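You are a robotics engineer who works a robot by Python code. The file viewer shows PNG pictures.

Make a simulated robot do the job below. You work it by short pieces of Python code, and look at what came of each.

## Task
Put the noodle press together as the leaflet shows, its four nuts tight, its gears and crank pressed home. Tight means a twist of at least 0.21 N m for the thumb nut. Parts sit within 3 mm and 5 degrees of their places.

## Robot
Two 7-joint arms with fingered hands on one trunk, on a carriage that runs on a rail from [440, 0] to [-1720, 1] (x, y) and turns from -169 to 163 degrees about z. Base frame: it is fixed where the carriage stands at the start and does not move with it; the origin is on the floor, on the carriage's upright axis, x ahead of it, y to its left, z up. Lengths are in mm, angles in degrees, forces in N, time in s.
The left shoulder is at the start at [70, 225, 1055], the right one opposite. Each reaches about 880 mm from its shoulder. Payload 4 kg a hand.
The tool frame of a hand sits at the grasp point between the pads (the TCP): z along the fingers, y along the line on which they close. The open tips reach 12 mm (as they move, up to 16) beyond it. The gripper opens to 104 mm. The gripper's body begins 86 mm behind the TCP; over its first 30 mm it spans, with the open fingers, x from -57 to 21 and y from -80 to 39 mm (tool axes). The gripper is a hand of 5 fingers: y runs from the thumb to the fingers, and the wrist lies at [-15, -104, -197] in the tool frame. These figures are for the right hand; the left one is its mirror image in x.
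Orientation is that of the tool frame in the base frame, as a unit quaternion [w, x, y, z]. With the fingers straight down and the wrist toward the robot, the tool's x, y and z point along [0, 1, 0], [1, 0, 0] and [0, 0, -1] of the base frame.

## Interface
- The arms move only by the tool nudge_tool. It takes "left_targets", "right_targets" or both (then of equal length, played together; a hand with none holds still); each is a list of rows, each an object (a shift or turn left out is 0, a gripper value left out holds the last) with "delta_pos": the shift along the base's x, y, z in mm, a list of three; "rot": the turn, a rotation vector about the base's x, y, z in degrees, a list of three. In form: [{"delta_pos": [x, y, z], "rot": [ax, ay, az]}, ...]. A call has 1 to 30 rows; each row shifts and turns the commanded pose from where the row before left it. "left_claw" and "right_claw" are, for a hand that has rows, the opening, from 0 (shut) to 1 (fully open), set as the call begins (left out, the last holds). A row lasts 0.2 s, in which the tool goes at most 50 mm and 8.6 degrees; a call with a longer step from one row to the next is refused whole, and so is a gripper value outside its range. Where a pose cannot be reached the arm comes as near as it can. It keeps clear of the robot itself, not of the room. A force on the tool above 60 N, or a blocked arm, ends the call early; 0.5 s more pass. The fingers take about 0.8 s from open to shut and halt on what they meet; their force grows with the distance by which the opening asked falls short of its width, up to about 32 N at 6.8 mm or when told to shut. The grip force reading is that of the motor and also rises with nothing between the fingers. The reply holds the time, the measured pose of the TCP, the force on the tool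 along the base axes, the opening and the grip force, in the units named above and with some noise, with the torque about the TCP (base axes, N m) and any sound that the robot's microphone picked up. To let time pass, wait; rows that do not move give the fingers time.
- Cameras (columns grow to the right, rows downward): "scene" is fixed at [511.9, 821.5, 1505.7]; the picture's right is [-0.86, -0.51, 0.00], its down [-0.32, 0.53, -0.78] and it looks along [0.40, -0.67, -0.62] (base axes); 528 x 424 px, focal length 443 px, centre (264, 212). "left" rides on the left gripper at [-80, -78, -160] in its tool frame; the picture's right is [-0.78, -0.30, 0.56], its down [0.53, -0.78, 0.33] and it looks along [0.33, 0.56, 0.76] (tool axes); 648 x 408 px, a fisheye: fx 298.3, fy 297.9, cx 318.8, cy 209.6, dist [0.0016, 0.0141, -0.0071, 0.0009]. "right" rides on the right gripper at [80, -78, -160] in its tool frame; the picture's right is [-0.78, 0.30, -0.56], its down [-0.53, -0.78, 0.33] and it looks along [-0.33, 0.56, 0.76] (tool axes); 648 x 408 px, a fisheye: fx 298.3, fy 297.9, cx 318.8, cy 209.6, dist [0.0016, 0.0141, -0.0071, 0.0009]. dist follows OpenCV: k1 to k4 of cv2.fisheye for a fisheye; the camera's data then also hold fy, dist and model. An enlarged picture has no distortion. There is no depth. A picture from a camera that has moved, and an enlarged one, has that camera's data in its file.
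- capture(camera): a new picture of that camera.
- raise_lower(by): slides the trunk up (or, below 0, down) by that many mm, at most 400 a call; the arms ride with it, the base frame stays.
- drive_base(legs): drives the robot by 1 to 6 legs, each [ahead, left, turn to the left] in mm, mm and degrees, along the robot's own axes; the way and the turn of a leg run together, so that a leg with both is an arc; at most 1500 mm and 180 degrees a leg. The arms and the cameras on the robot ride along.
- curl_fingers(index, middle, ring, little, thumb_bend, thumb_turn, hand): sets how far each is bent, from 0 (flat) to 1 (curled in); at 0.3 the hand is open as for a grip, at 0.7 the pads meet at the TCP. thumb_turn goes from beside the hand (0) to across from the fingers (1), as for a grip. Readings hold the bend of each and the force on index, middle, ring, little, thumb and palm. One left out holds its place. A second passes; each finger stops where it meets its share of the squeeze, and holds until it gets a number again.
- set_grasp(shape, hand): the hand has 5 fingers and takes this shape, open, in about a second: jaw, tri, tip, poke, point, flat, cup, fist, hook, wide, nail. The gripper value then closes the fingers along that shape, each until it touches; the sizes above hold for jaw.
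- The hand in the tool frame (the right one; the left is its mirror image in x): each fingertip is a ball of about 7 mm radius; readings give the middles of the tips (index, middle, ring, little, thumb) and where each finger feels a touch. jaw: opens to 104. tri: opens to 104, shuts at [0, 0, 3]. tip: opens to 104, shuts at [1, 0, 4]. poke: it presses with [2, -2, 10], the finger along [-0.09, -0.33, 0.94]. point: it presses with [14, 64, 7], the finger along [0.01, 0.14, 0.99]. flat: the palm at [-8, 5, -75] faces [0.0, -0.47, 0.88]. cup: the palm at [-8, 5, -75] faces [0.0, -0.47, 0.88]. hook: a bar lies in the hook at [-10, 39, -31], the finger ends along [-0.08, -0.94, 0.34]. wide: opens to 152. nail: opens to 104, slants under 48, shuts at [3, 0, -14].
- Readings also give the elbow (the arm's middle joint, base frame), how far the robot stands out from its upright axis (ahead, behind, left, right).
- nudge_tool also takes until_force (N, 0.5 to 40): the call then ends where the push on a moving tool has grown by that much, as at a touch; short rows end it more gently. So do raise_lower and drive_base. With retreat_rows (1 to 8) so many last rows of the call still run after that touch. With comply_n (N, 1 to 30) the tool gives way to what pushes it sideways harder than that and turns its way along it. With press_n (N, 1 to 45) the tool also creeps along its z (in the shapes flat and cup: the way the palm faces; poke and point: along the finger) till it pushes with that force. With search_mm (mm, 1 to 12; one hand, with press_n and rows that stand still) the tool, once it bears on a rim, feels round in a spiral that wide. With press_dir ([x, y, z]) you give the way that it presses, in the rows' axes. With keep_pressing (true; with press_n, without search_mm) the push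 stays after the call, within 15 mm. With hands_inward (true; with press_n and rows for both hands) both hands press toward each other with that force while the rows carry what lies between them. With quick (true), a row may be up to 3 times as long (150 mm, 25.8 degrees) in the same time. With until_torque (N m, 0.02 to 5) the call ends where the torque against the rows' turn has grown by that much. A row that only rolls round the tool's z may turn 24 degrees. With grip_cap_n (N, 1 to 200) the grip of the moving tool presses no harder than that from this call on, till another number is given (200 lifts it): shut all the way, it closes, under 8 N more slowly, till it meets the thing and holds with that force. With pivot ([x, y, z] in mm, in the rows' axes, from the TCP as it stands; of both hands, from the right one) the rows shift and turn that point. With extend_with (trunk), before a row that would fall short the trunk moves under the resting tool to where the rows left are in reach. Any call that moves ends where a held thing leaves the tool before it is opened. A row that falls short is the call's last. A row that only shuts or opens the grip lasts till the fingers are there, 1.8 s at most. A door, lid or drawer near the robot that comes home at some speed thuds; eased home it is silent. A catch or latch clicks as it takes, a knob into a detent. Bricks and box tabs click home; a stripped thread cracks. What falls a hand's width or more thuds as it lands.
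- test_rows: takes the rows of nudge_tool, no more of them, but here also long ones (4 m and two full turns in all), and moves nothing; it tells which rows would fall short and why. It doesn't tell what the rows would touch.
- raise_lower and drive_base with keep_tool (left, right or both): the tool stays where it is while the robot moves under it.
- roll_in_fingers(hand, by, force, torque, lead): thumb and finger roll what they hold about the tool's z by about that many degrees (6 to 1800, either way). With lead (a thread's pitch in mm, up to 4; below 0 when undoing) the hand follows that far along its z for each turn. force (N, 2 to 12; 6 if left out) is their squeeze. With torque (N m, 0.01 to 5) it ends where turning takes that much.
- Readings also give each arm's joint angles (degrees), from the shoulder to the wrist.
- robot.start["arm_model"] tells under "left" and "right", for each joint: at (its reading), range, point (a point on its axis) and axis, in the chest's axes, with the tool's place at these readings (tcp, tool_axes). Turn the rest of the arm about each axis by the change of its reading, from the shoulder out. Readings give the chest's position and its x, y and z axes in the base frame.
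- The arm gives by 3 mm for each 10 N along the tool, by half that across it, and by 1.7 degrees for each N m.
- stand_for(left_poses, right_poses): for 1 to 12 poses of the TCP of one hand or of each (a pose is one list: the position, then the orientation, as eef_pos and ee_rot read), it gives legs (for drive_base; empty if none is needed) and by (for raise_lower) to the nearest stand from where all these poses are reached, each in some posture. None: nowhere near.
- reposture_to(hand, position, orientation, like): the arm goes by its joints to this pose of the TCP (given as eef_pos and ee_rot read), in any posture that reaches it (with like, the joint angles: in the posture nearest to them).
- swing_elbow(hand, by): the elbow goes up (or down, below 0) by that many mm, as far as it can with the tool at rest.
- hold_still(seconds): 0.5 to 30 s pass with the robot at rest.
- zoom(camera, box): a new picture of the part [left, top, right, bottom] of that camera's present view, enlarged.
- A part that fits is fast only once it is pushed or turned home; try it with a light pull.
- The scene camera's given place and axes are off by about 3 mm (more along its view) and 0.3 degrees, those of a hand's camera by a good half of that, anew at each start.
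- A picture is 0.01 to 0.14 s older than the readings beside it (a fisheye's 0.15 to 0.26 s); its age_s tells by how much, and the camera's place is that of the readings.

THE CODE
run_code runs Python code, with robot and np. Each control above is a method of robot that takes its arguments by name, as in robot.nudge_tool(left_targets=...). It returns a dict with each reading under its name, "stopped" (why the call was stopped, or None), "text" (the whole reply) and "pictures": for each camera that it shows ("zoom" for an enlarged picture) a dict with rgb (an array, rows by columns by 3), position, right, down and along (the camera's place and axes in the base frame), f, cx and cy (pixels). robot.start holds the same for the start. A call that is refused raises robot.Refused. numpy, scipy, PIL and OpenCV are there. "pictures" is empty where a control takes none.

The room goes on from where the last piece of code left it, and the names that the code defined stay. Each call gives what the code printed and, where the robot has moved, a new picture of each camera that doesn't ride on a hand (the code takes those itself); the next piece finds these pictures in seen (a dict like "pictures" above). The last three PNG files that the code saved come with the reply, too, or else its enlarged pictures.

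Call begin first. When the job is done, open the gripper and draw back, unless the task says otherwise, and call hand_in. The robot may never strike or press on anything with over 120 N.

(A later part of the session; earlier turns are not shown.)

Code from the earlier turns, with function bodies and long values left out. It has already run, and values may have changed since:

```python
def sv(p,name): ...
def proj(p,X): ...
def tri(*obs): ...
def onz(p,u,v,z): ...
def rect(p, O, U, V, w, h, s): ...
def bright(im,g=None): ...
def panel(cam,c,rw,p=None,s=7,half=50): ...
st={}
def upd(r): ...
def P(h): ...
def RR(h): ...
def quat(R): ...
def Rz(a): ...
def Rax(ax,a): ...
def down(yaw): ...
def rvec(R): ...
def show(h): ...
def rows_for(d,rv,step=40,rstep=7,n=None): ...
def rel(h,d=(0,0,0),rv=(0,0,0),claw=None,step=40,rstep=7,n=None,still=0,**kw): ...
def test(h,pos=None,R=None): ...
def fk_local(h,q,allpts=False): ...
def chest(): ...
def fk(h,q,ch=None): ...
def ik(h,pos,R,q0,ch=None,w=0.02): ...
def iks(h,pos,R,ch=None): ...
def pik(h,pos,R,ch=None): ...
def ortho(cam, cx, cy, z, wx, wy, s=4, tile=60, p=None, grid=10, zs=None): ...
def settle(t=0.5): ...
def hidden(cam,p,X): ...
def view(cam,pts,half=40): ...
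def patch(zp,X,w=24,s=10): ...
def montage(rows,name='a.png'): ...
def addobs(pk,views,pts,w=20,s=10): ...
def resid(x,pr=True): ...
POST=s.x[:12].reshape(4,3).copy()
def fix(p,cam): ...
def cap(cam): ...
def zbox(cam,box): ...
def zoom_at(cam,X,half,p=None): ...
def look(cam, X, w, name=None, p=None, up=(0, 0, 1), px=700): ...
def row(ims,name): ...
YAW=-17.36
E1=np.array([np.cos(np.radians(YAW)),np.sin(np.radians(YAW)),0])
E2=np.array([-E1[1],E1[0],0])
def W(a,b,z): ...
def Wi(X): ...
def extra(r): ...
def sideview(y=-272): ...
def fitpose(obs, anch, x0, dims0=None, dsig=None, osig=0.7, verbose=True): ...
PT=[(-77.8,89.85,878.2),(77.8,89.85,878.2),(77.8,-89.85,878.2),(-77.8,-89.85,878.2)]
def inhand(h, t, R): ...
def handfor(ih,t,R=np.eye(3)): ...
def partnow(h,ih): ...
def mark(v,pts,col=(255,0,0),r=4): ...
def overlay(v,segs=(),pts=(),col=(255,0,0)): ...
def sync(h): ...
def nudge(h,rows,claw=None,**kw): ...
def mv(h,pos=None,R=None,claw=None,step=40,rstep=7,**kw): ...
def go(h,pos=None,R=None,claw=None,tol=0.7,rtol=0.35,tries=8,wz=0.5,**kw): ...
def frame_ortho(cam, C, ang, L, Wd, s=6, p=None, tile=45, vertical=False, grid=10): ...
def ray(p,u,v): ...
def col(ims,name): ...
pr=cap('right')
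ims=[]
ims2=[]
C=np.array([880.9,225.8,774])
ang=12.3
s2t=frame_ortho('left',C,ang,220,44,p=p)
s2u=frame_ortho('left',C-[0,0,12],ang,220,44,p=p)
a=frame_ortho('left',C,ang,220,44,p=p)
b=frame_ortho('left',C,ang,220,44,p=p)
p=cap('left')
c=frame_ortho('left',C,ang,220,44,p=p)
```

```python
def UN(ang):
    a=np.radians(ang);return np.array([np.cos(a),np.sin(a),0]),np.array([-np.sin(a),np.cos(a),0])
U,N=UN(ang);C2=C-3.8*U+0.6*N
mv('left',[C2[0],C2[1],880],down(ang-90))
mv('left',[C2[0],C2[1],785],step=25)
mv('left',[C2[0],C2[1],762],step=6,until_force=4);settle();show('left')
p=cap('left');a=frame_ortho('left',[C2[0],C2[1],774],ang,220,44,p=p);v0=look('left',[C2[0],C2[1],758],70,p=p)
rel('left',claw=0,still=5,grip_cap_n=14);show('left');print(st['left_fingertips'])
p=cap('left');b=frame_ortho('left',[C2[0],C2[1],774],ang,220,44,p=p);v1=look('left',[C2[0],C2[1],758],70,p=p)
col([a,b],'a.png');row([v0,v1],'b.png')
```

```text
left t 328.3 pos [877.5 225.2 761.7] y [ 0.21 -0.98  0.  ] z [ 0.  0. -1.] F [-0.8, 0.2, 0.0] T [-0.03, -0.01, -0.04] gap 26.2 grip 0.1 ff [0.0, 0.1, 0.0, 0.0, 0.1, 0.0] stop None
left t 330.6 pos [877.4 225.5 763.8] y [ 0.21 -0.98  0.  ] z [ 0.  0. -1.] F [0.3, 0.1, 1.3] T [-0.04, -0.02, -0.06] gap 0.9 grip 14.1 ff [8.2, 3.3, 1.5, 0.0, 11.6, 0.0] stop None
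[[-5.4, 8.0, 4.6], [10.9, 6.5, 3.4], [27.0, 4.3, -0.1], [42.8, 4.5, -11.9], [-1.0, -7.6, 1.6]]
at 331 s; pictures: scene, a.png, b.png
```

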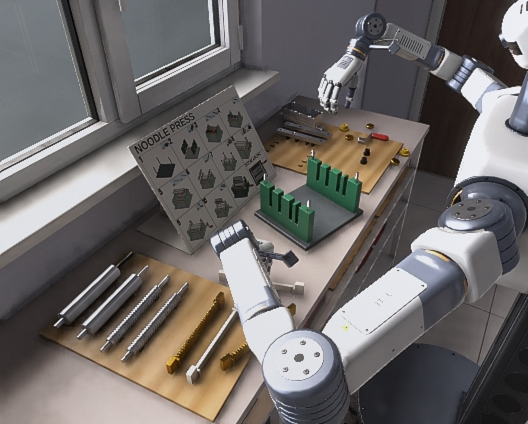

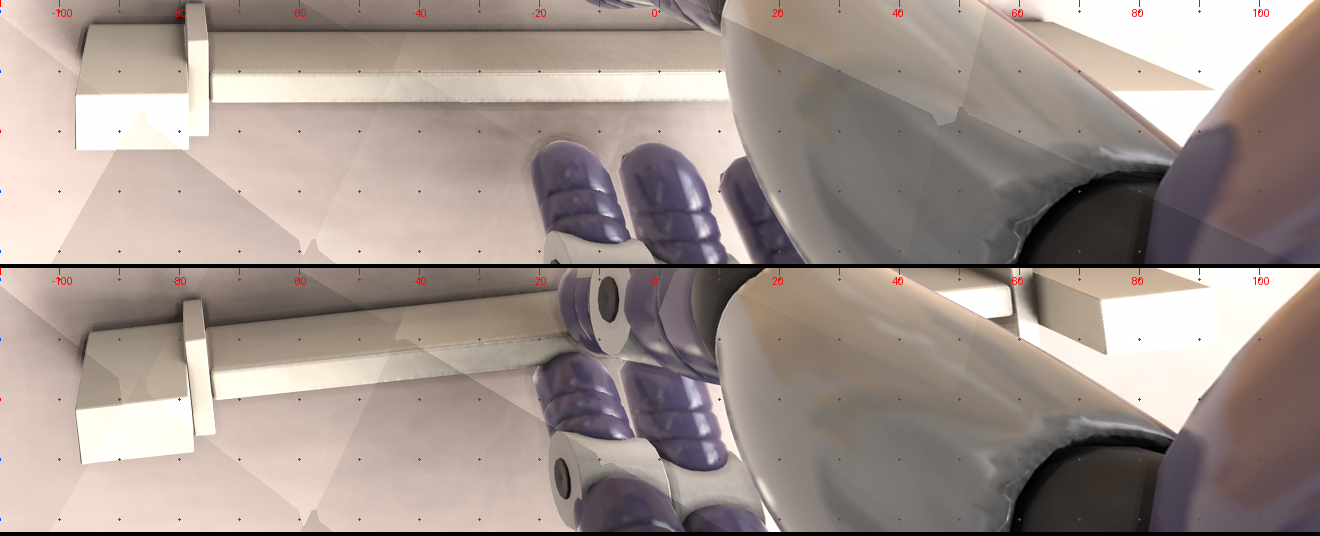

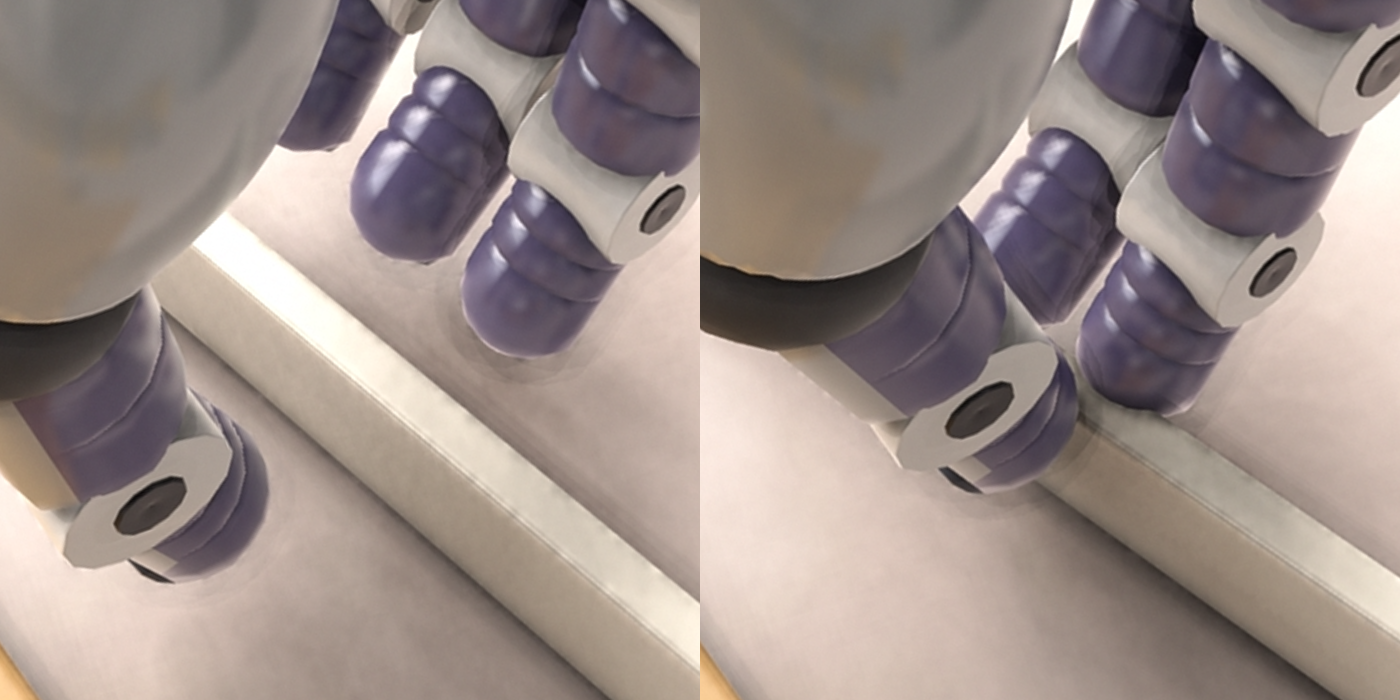

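```python
rel('left',claw=0.25,still=3);rel('left',[0,0,45],step=15)
upd(robot.set_grasp(shape='tri',hand='left'))
ang=17.0;U,N=UN(ang);C2=C2+1.5*N
mv('left',[C2[0],C2[1],790],down(ang-90),claw=0.25,still=2)
mv('left',[C2[0],C2[1],758],step=6,until_force=4);settle();show('left')
p=cap('left');a=frame_ortho('left',[C2[0],C2[1],774],ang,220,44,p=p);v0=look('left',[C2[0],C2[1],758],70,p=p)
rel('left',claw=0,still=5,grip_cap_n=12);show('left');print(st['left_fingertips'])
settle();print(st['left_fingertips'])
p=cap('left');b=frame_ortho('left',[C2[0],C2[1],774],ang,220,44,p=p);v1=look('left',[C2[0],C2[1],758],70,p=p)
col([a,b],'a.png');row([v0,v1],'b.png')
```

```text
left t 337.7 pos [877.6 225.4 758.2] y [ 0.29 -0.96  0.  ] z [ 0. -0. -1.] F [0.0, 0.4, -0.6] T [-0.01, 0.02, 0.01] gap 24.7 grip 0.1 ff [0.1, 0.1, 0.1, 0.1, 0.1, 0.0] stop None
left t 339.8 pos [877.6 225.5 758.2] y [ 0.29 -0.96  0.  ] z [ 0. -0. -1.] F [-0.6, -0.7, -0.6] T [-0.02, -0.01, 0.0] gap 0.0 grip 11.8 ff [6.5, 6.1, 0.0, 0.0, 12.5, 0.0] stop None
[[-10.8, 6.1, 4.1], [8.2, 7.5, 3.6], [22.8, -7.3, -62.6], [36.5, -7.3, -69.0], [1.1, -10.1, 2.6]]
[[-10.8, 6.1, 4.1], [8.2, 7.5, 3.6], [25.5, -5.7, -64.8], [36.9, -5.7, -69.0], [1.1, -10.1, 2.6]]
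at 340 s; pictures: scene, a.png, b.png
```

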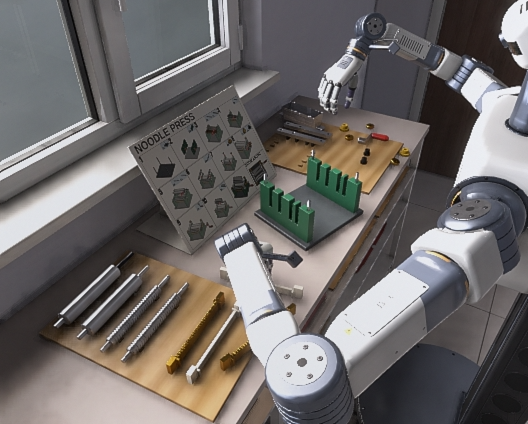

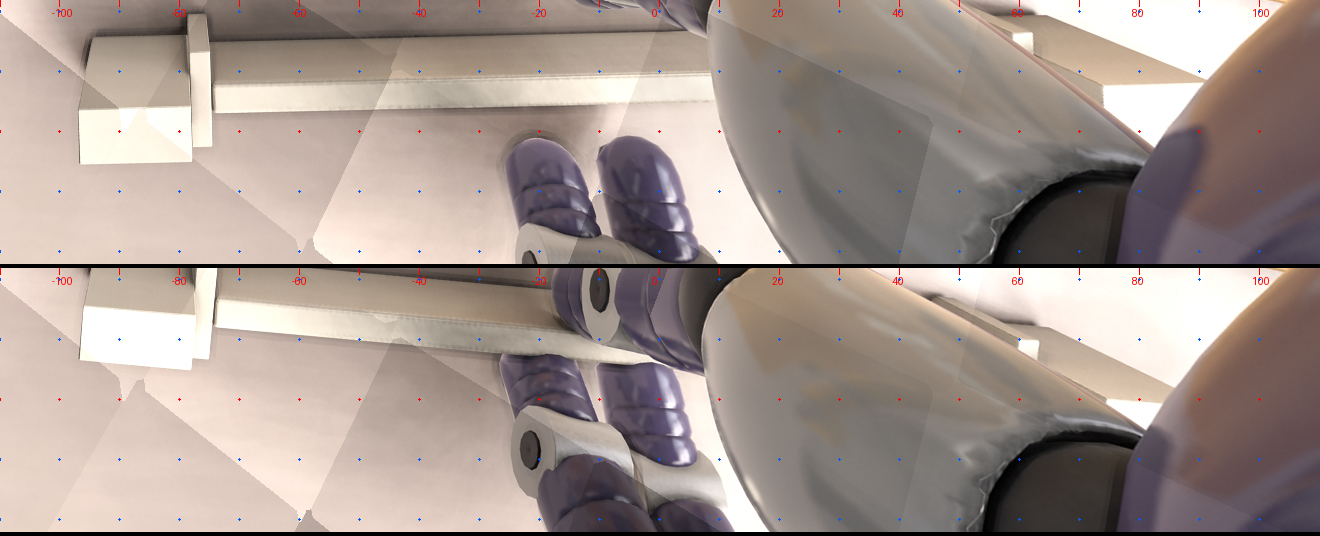

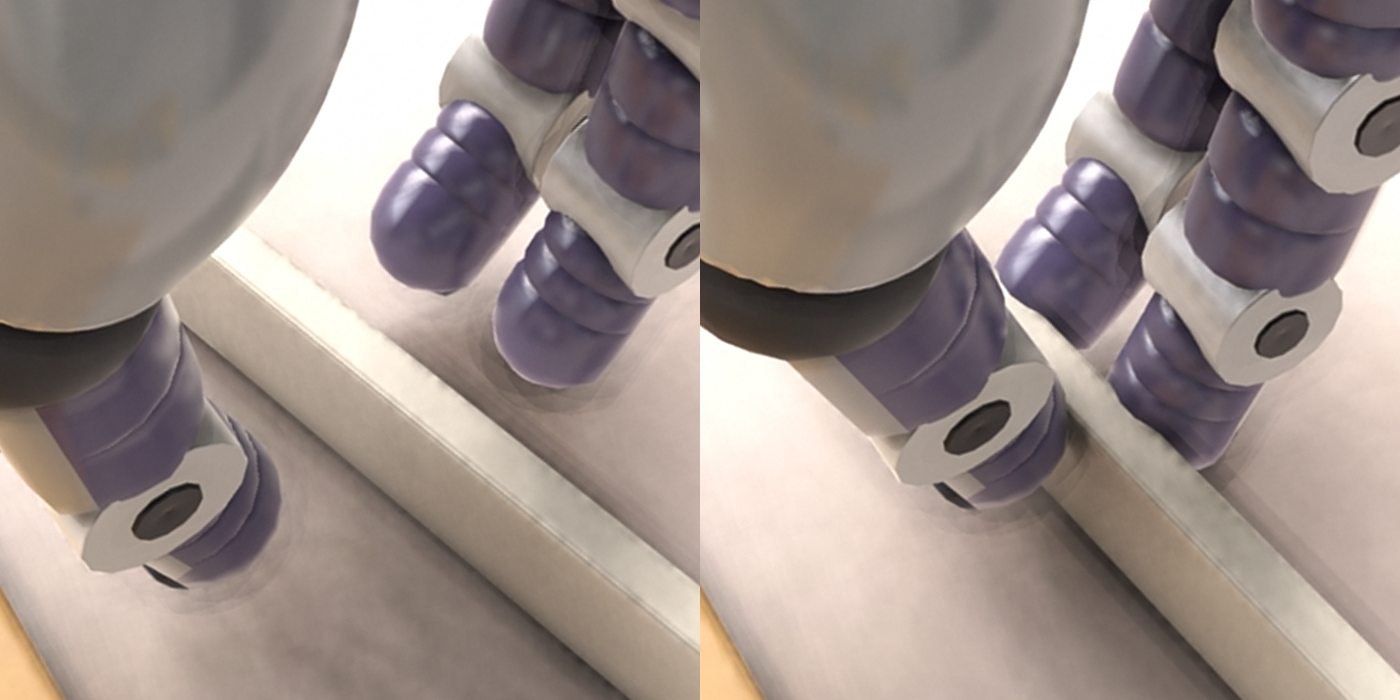

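```python
RRo=Rz(YAW)@Rax([1,0,0],40)@down(90)
test('right',W(40,-230,890),RRo)
mv('right',W(40,-230,890),RRo,claw=0.1);print(st['right_joint angles'],st['right_elbow'])
rel('left',[0,0,20],step=5,still=1);show('left')
mv('left',[880,210,925],step=25)
mv('left',W(47.5,0,925),down(YAW+5),step=25,rstep=5)
go('left',W(47.5,0,885),tries=0);settle();show('left');print(st['left_joint angles'],st['left_fingertips'])
vl=look('left',W(47.5,-60,865),110,px=800,up=E1);vr=look('right',W(47.5,-60,870),110,px=800)
row([vl,vr],'a.png');sv(cap('left'),'b.png')
```

```text
every row is in reach
right fingertips at the last pose, as now bent (base frame): [[871.0, -275.0, 904.0], [887.0, -280.0, 904.0], [901.0, -287.0, 906.0], [914.0, -298.0, 918.0], [863.0, -318.0, 870.0]]
[4.6, 48.7, 17.2, 104.2, 121.4, -80.9, -59.8] [528.9, -484.4, 839.2]
left t 344.0 pos [876.  226.5 779.5] y [ 0.29 -0.96  0.01] z [ 0.01 -0.   -1.  ] F [-0.2, -0.3, -0.2] T [-0.01, 0.01, 0.02] gap 0.0 grip 12.5 ff [6.6, 5.9, 0.0, 0.0, 12.4, 0.0] stop None
left t 350.3 pos [945.8 -81.3 885.9] y [ 0.98 -0.21  0.  ] z [ 0.  0. -1.] F [0.1, 0.1, -0.3] T [0.02, -0.01, -0.01] gap 0.0 grip 11.9 ff [6.6, 5.8, 0.0, 0.0, 12.5, 0.0] stop None
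[92.4, 11.9, -87.9, 102.1, 56.6, -84.5, 79.1] [[-10.8, 6.1, 4.1], [7.5, 7.4, 2.8], [25.2, -4.5, -66.3], [36.9, -5.7, -69.0], [-1.2, -8.8, 3.4]]
at 350 s; pictures: scene, a.png, b.png
```

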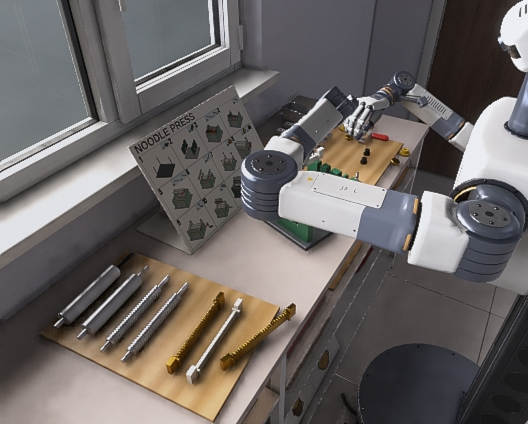

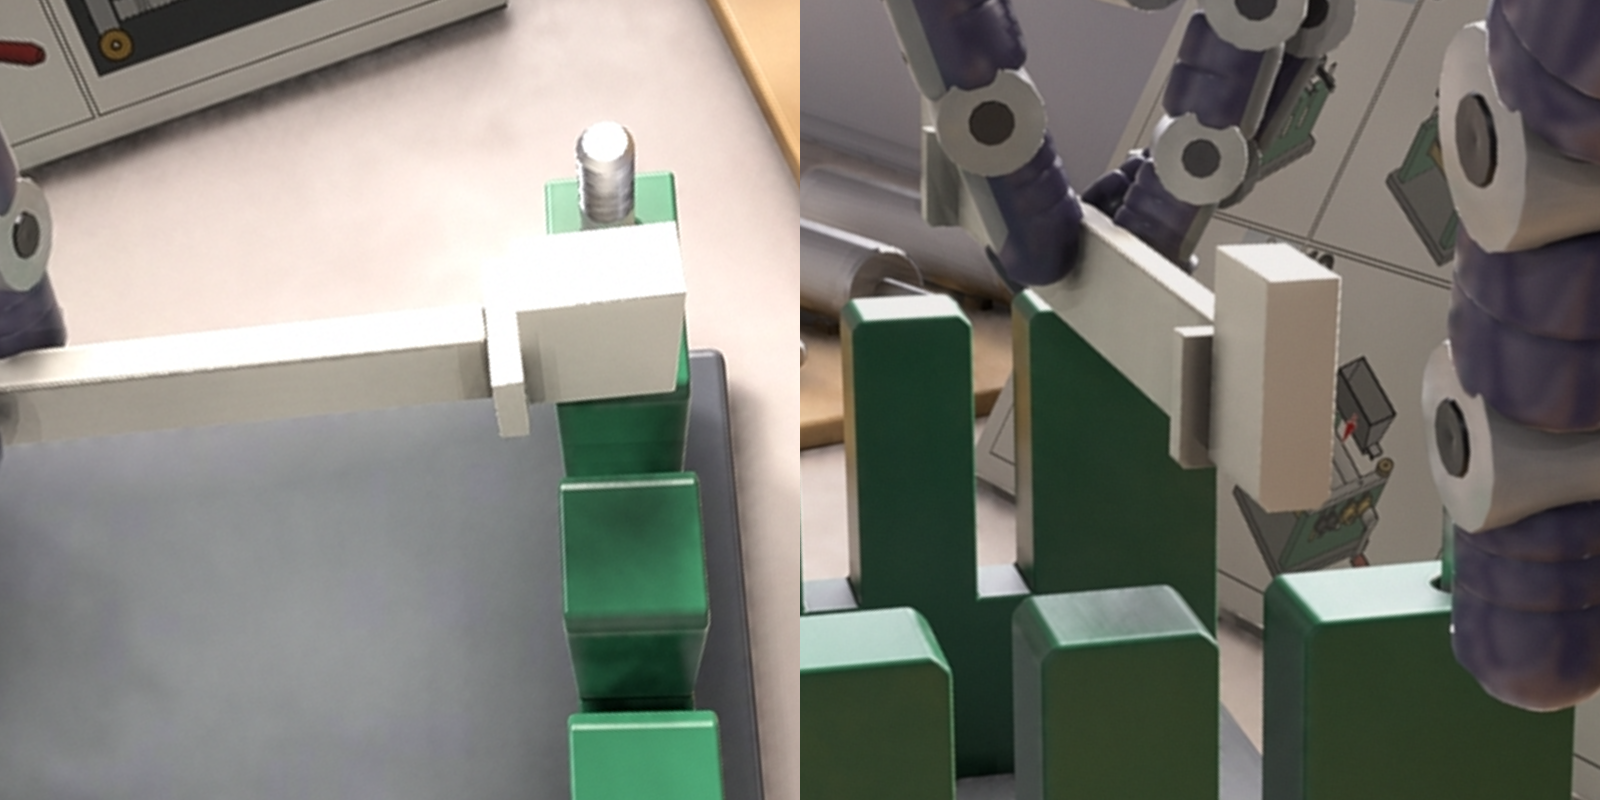

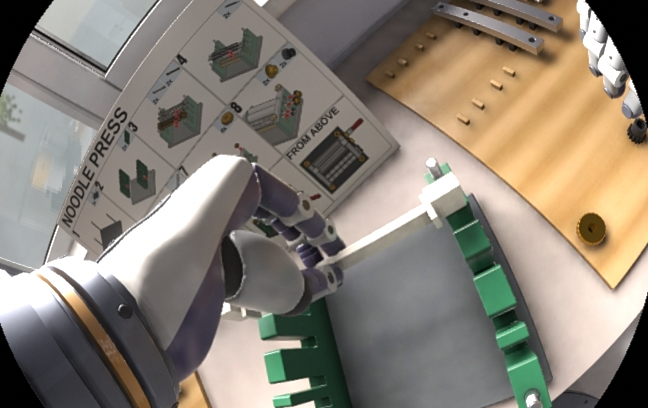

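```python
mv('right',W(122,-230,890));settle()
def ends(a,z,hand='left',w=70,bb=85):
    p=cap(hand);pr=cap('right')
    return [look(hand,W(a,bb,z),w,p=p,px=560,up=E1),look(hand,W(a,-bb,z),w,p=p,px=560,up=E1),look('right',W(a,-bb,z),w,p=pr,px=560)]
V=ends(47.5,865);row(V,'a.png');print(Wi(V[0]['position']),Wi(V[2]['position']))
```

```text
[ -23.75  -88.01 1043.68] [  42.01 -391.41  960.98]
at 352 s; pictures: scene, a.png
```

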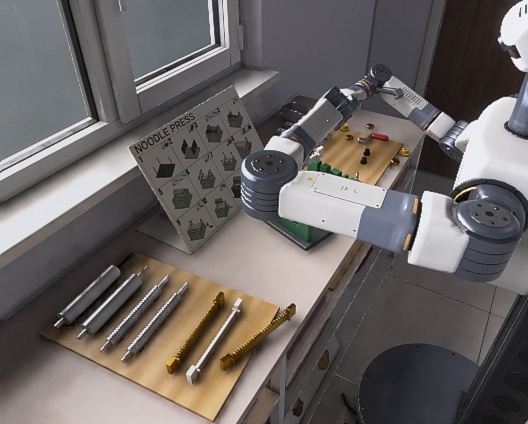

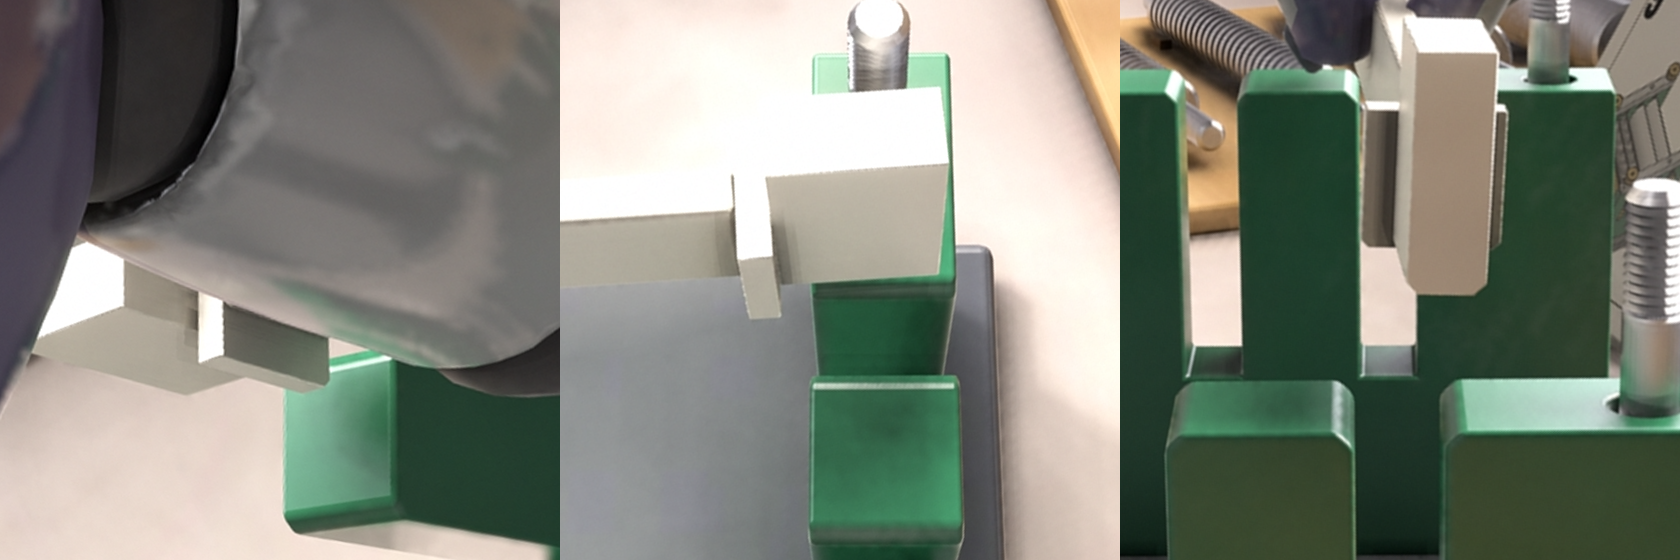

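```python
SL=[-48.7,-26.7,13.5,47.5];ZT=850.
def f_(i,sa,sb,z): return lambda d:(sa*d[i[0]],sb*d[i[1]],z if not isinstance(z,str) else d[int(z)])
# dims: 0 halfL,1 block half width,2 height,3 collar outer,4 collar half width,5 collar height, 6 block inner
obs=[(V[0],'L',124,305,f_((1,6),-1,1,'2')),(V[0],'L',186,394,f_((1,0),-1,1,1.5)),(V[0],'L',199,362,f_((4,3),-1,1,'5')),(V[0],'L',305,392,f_((4,3),-1,1,0)),
(V[1],'L',388,163,f_((1,0),-1,-1,'2')),(V[1],'L',207,177,f_((1,6),-1,-1,'2')),(V[1],'L',381,88,f_((1,0),1,-1,'2')),(V[1],'L',379,273,f_((1,0),-1,-1,1.5)),(V[1],'L',214,257,f_((4,3),-1,-1,'5')),(V[1],'L',221,317,f_((4,3),-1,-1,0)),
(V[2],'R',289,53,f_((1,0),-1,-1,'2')),(V[2],'R',376,53,f_((1,0),1,-1,'2')),(V[2],'R',327,295,f_((1,0),0,-1,0))]
anch=[(V[1],'L',251,377,(39.6,-80.2,ZT)),(V[1],'L',398,375,(39.6,-99.5,ZT)),(V[1],'L',319,14,PT[2]),(V[2],'R',236,446,(41.6,-99.5,ZT-2)),(V[2],'R',325,447,(53.4,-99.5,ZT-2)),(V[2],'R',270,377,(47.5,80.2,793.4))]
t,R,dS=fitpose(obs,anch,[47,0,870,0,0,0],np.array([97,4.75,30,78,8.3,19,78.]),np.array([1,.5,1,1,1,2,1.]),osig=1.2)
print('ends',t+R@[0,90,0],t+R@[0,-90,0],'tcp',Wi(P('left')))
```

```text
pose [ 45.72   1.3  866.98   0.38   1.6    3.87] dims [97.6   4.94 29.78 78.15  8.97 18.04 78.03] off ['L', 'R'] [ 0.13  0.64  0.37 -0.34  0.23 -0.26] res [0.16 0.16 0.01 0.25 0.27 0.11 0.36 0.3  0.08 0.11 0.19 0.21 0.35 0.14 0.36 0.37 0.15 1.02 0.76]
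ends [ 39.65  91.09 867.67] [ 51.78 -88.49 866.3 ] tcp [ 47.53  -0.28 885.9 ]
at 352 s; pictures: none, as the robot has not moved
```

```python
IH=inhand('left',t,R)
pos,Rh=handfor(IH,[47.5,0,856]);go('left',pos,Rh,step=4,rstep=1.5,tries=3,tol=0.9);print(partnow('left',IH))
def boxsegs(t,R,lo,hi):
    c=np.array([[x,y,z] for x in(lo[0],hi[0]) for y in(lo[1],hi[1]) for z in(lo[2],hi[2])])
    w=[W(*(t+R@x)) for x in c];return [(w[i],w[j]) for i in range(8) for j in range(i) if bin(i^j).count('1')==1]
V=ends(47.5,858);row(V,'a.png');print(st['left_fingertips'])
```

```text
(array([ 48.01,   0.57, 856.63]), array([ 0.15, -0.18,  0.11]))
[[-10.8, 6.1, 4.1], [8.6, 7.6, 4.5], [25.2, -4.5, -66.3], [36.9, -5.7, -69.0], [-0.1, -9.3, 3.1]]
at 353 s; pictures: scene, a.png
```

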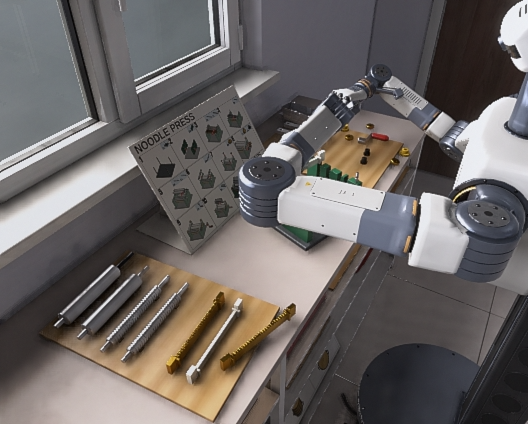

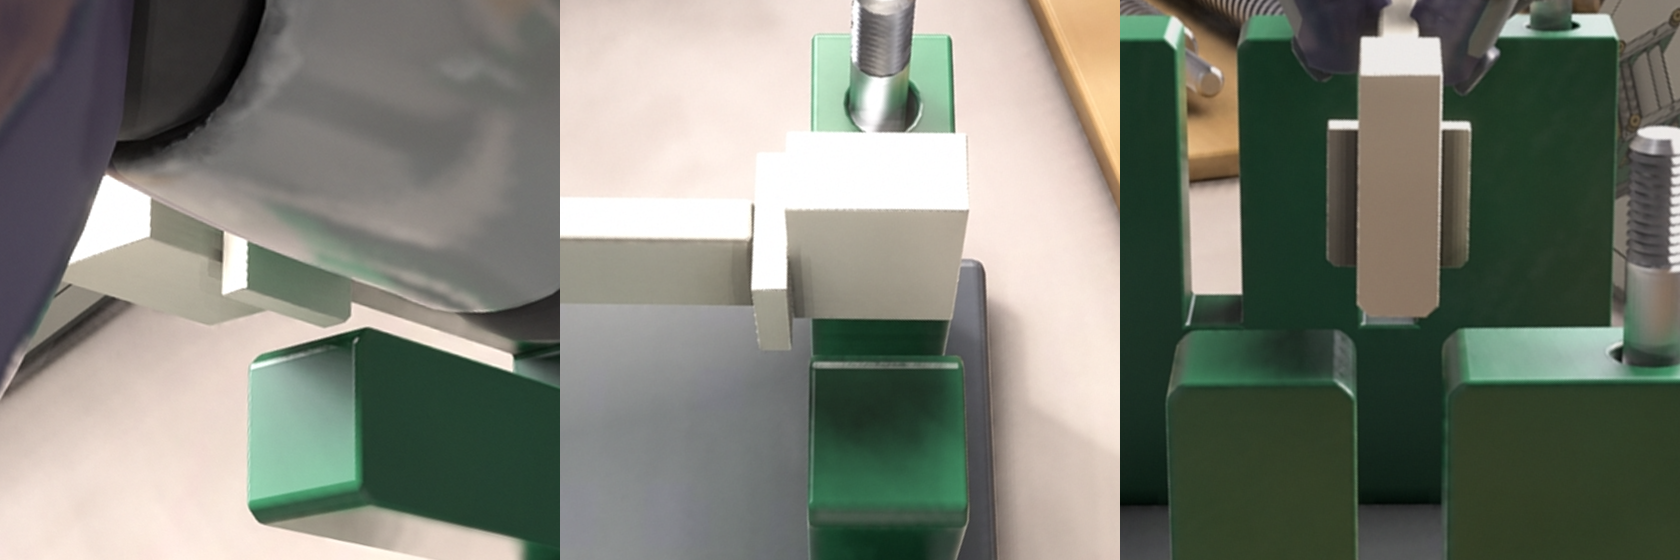

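```python
def lower_to(h,ih,zgoal,f=3.5,tol=1.5,tries=4):
    for k in range(tries):
        z=partnow(h,ih)[0][2]
        if z<zgoal+tol and k>0: break
        if z>zgoal+8:
            r=rel(h,[0,0,zgoal+4-z],step=4,until_force=f)
            if not r['stopped']: r=rel(h,[0,0,-9],step=1.5,until_force=f)
        else: r=rel(h,[0,0,zgoal-5-z],step=1.5,until_force=f)
        settle();print(partnow(h,ih),st[h+'_wrist_force'],st[h+'_torque'])
        if partnow(h,ih)[0][2]>z-2: break
    return partnow(h,ih)[0][2]
lower_to('left',IH,793.4)
V=ends(47.5,815,w=90);row(V,'a.png');print(st['left_fingertips'])
```

```text
>> stopped in row 11 (left hand): the force on the tool changed by as much as was asked; the commanded pose now lies on the row's line, as far along as the tool got
(array([ 47.88,   1.  , 823.54]), array([ 0.31, -0.16,  0.11])) [0.1, 0.1, 0.9] [0.07, -0.04, -0.04]
  >> stopped in row 3 (left hand): the force on the tool changed by as much as was asked; the commanded pose now lies on the row's line, as far along as the tool got
(array([ 47.78,   0.73, 823.33]), array([ 0.24, -0.25,  0.11])) [0.0, 1.0, 1.5] [0.08, -0.01, -0.01]
[[-10.8, 6.1, 4.1], [9.0, 6.8, 3.2], [25.2, -4.5, -66.3], [36.9, -5.7, -69.0], [-0.1, -9.3, 3.1]]
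at 358 s; pictures: scene, a.png
```

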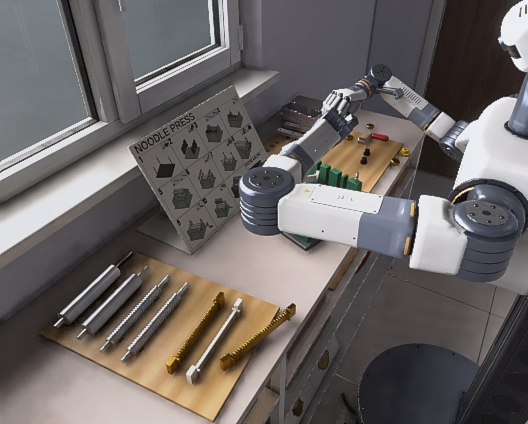

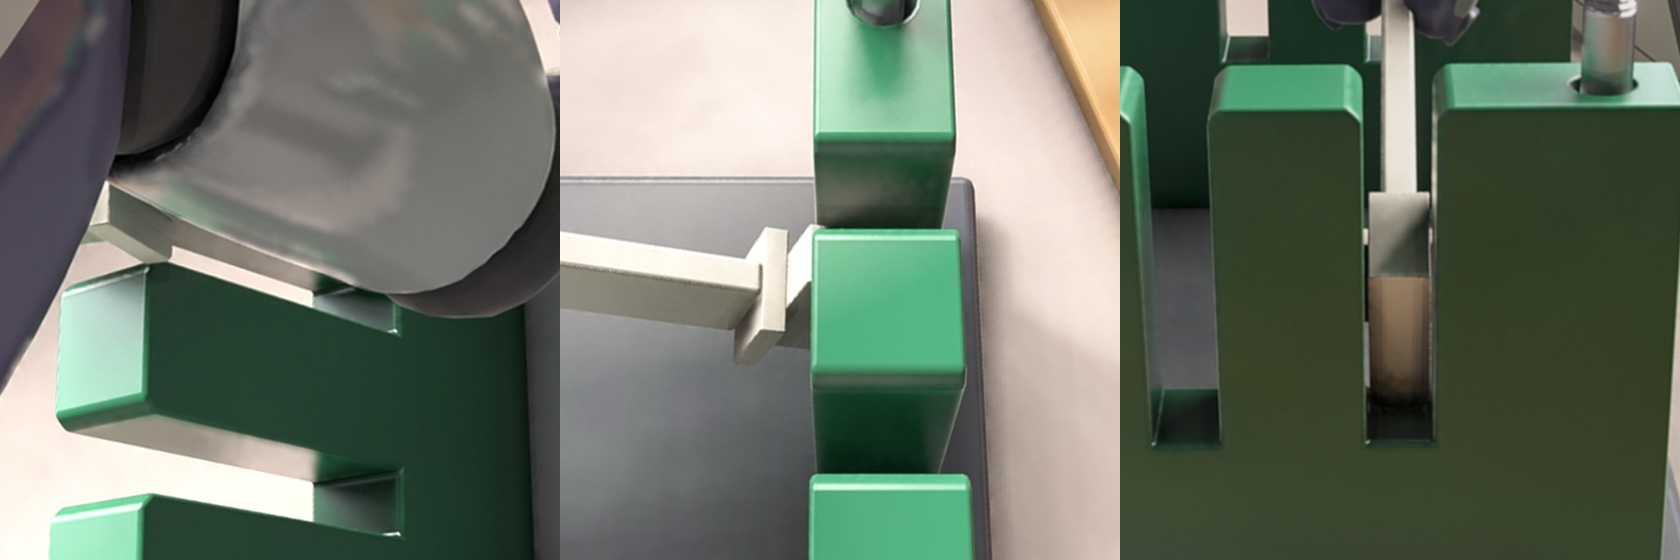

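```python
rel('left',[0,0,1.5]-3*E2,n=3,still=2);print(partnow('left',IH),st['left_wrist_force'],st['left_torque'])
V=ends(47.5,850,w=50,bb=82);V[1]=look('right',W(47.5,82,850),60,px=560);V[2]=look('scene',W(47.5,82,850),80,px=560);row(V,'a.png')
```

```text
(array([ 48.  ,  -1.5 , 825.23]), array([ 0.22, -0.09,  0.11])) [-0.9, 0.5, 0.5] [0.01, 0.01, 0.02]
at 359 s; pictures: scene, a.png
```

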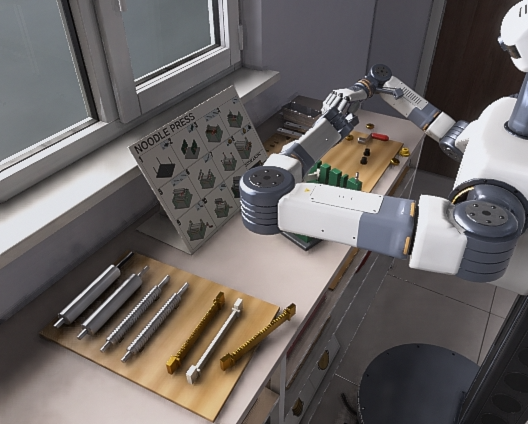

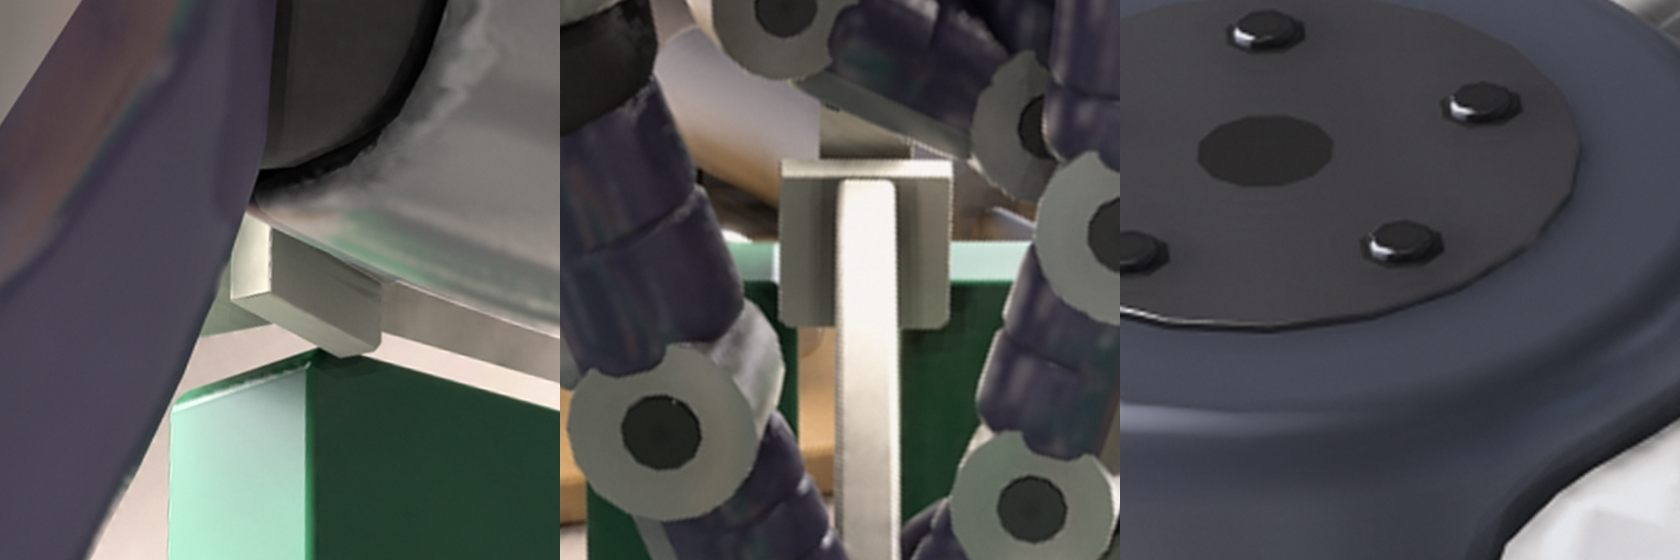

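```python
rel('left',[0,0,1.0]-0.9*E1,[0,0,0.8],n=2,still=2);print(partnow('left',IH),st['left_wrist_force'],st['left_torque'])
v0=look('right',W(47.5,82,850),60,px=560)
r=rel('left',[0,0,-10],step=2,until_force=3);settle();print(partnow('left',IH),st['left_wrist_force'],st['left_torque'])
row([v0,look('right',W(47.5,82,840),60,px=560),look('left',W(47.5,82,840),70,px=560,up=E1)],'a.png')
```

```text
(array([ 46.86,  -2.84, 826.33]), array([ 0.14, -0.18,  0.59])) [0.0, 0.2, 0.1] [0.0, 0.0, -0.03]
(array([ 47.74,  -2.67, 815.53]), array([ 0.14, -0.18,  0.59])) [-0.3, 1.2, -0.5] [-0.05, 0.01, -0.01]
at 362 s; pictures: scene, a.png
```

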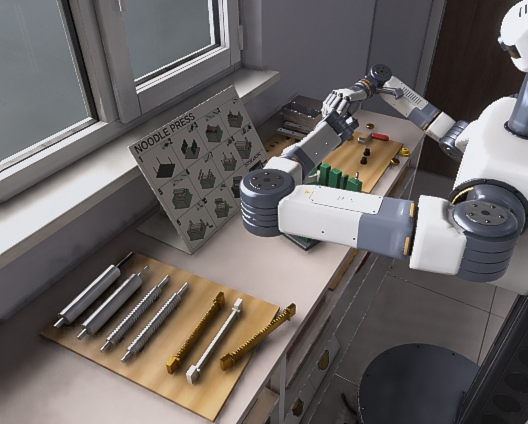

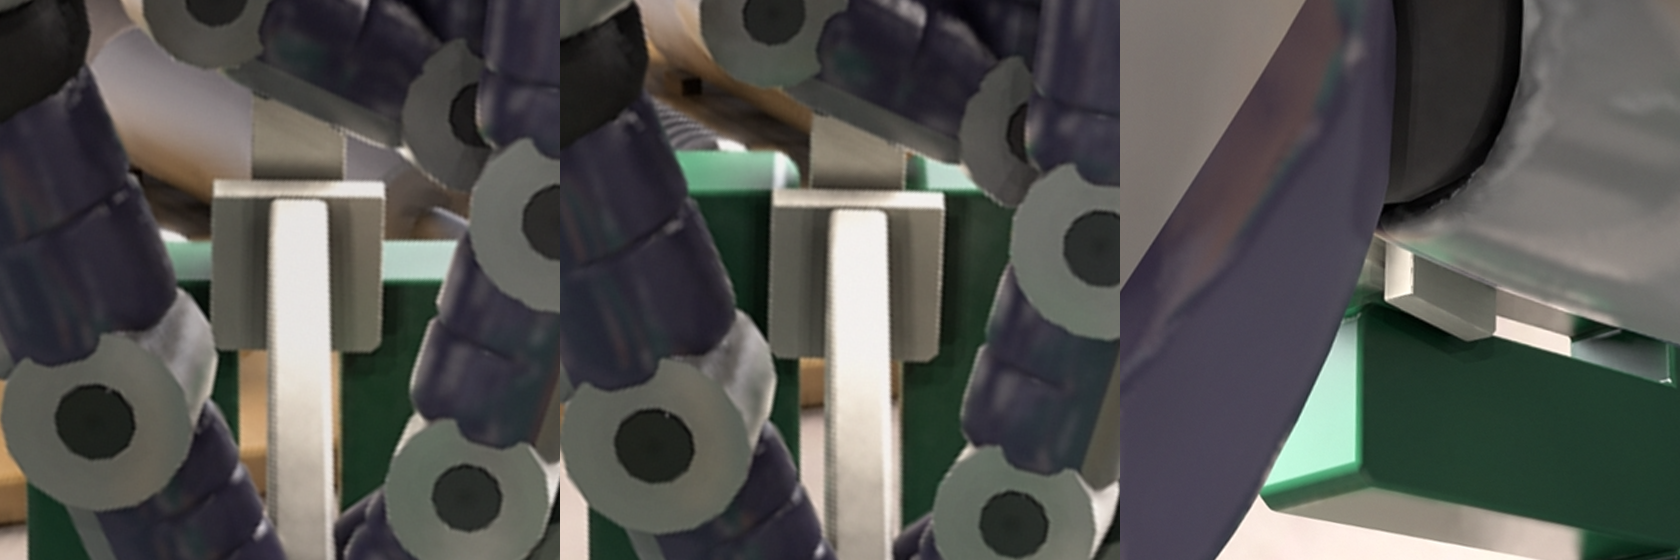

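```python
r=rel('left',[0,0,-10]+1.2*E2,step=2,until_force=3);settle();print(partnow('left',IH),st['left_wrist_force'],st['left_torque'])
r=rel('left',[0,0,-17],step=2,until_force=3);settle();print(partnow('left',IH),st['left_wrist_force'],st['left_torque'])
V=ends(47.5,812,w=90);row(V,'a.png');print(st['left_fingertips'])
```

```text
(array([ 47.42,  -2.59, 806.13]), array([ 0.07, -0.27,  0.78])) [-0.3, 0.8, 1.0] [-0.12, -0.01, 0.01]
  >> stopped in row 9 (left hand): the force on the tool changed by as much as was asked; the commanded pose now lies on the row's line, as far along as the tool got
(array([ 47.  ,  -0.73, 794.03]), array([ 0.05, -0.11,  0.68])) [-0.6, 1.0, -0.1] [-0.07, 0.0, -0.01]
[[-8.9, 7.0, 5.4], [9.3, 7.6, 2.6], [25.2, -4.5, -66.3], [36.9, -5.7, -69.0], [-0.1, -9.3, 3.1]]
at 367 s; pictures: scene, a.png
```

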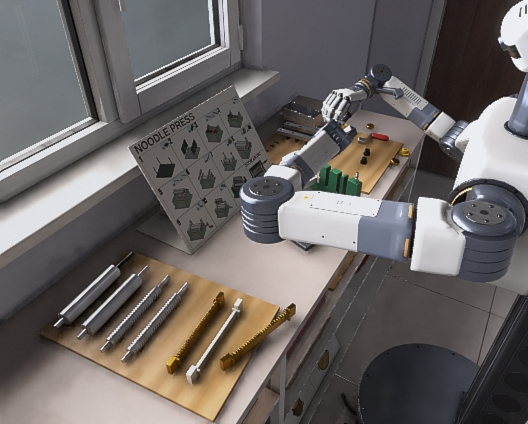

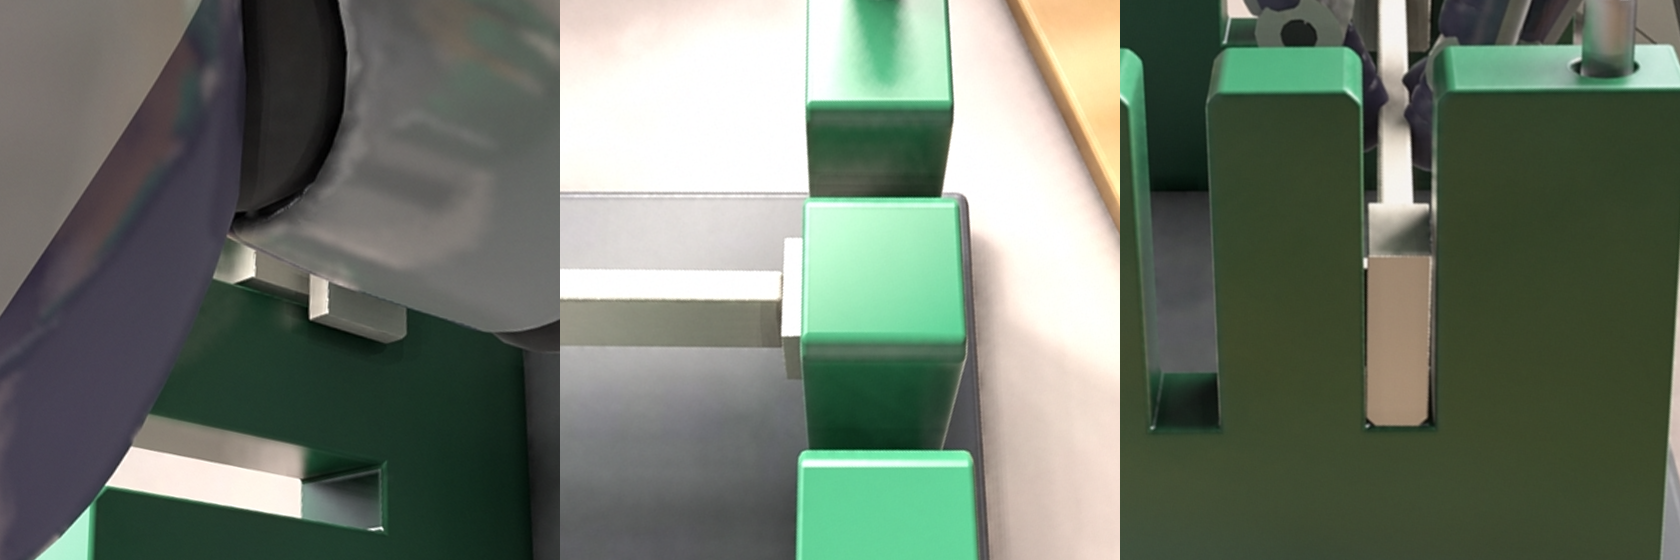

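```python
rel('left',1.6*E2,n=2,still=1)
rel('left',claw=0.15,still=4)
V=ends(47.5,812,w=90)
rel('left',[0,0,110],step=20)
ang=94.6
mv('left',[880,250,920],down(0),step=35)
C=np.array([869.0,407,781.5])
go('left',[C[0],C[1],870],down(ang-90),claw=0.25,tries=0,step=35);settle()
p=cap('left');a=frame_ortho('left',C,ang-180,220,44,p=p)
go('left',[C[0],C[1],805],tries=0);settle();show('left');print(st['left_joint angles'],st['left_elbow'])
p=cap('left');b=frame_ortho('left',C,ang-180,220,44,p=p)
row(V,'a.png');col([a,b],'b.png')
```

```text
left t 376.9 pos [867.6 406.1 804.1] y [1.   0.08 0.  ] z [-0.  0. -1.] F [-0.7, 0.0, 0.2] T [-0.01, 0.01, -0.02] gap 27.4 grip 0.1 ff [0.1, 0.1, 0.0, 0.0, 0.0, 0.0] stop None
[75.2, 94.3, -86.9, 126.4, 56.5, -52.4, 49.0] [487.3, 565.2, 1059.4]
at 377 s; pictures: scene, a.png, b.png
```

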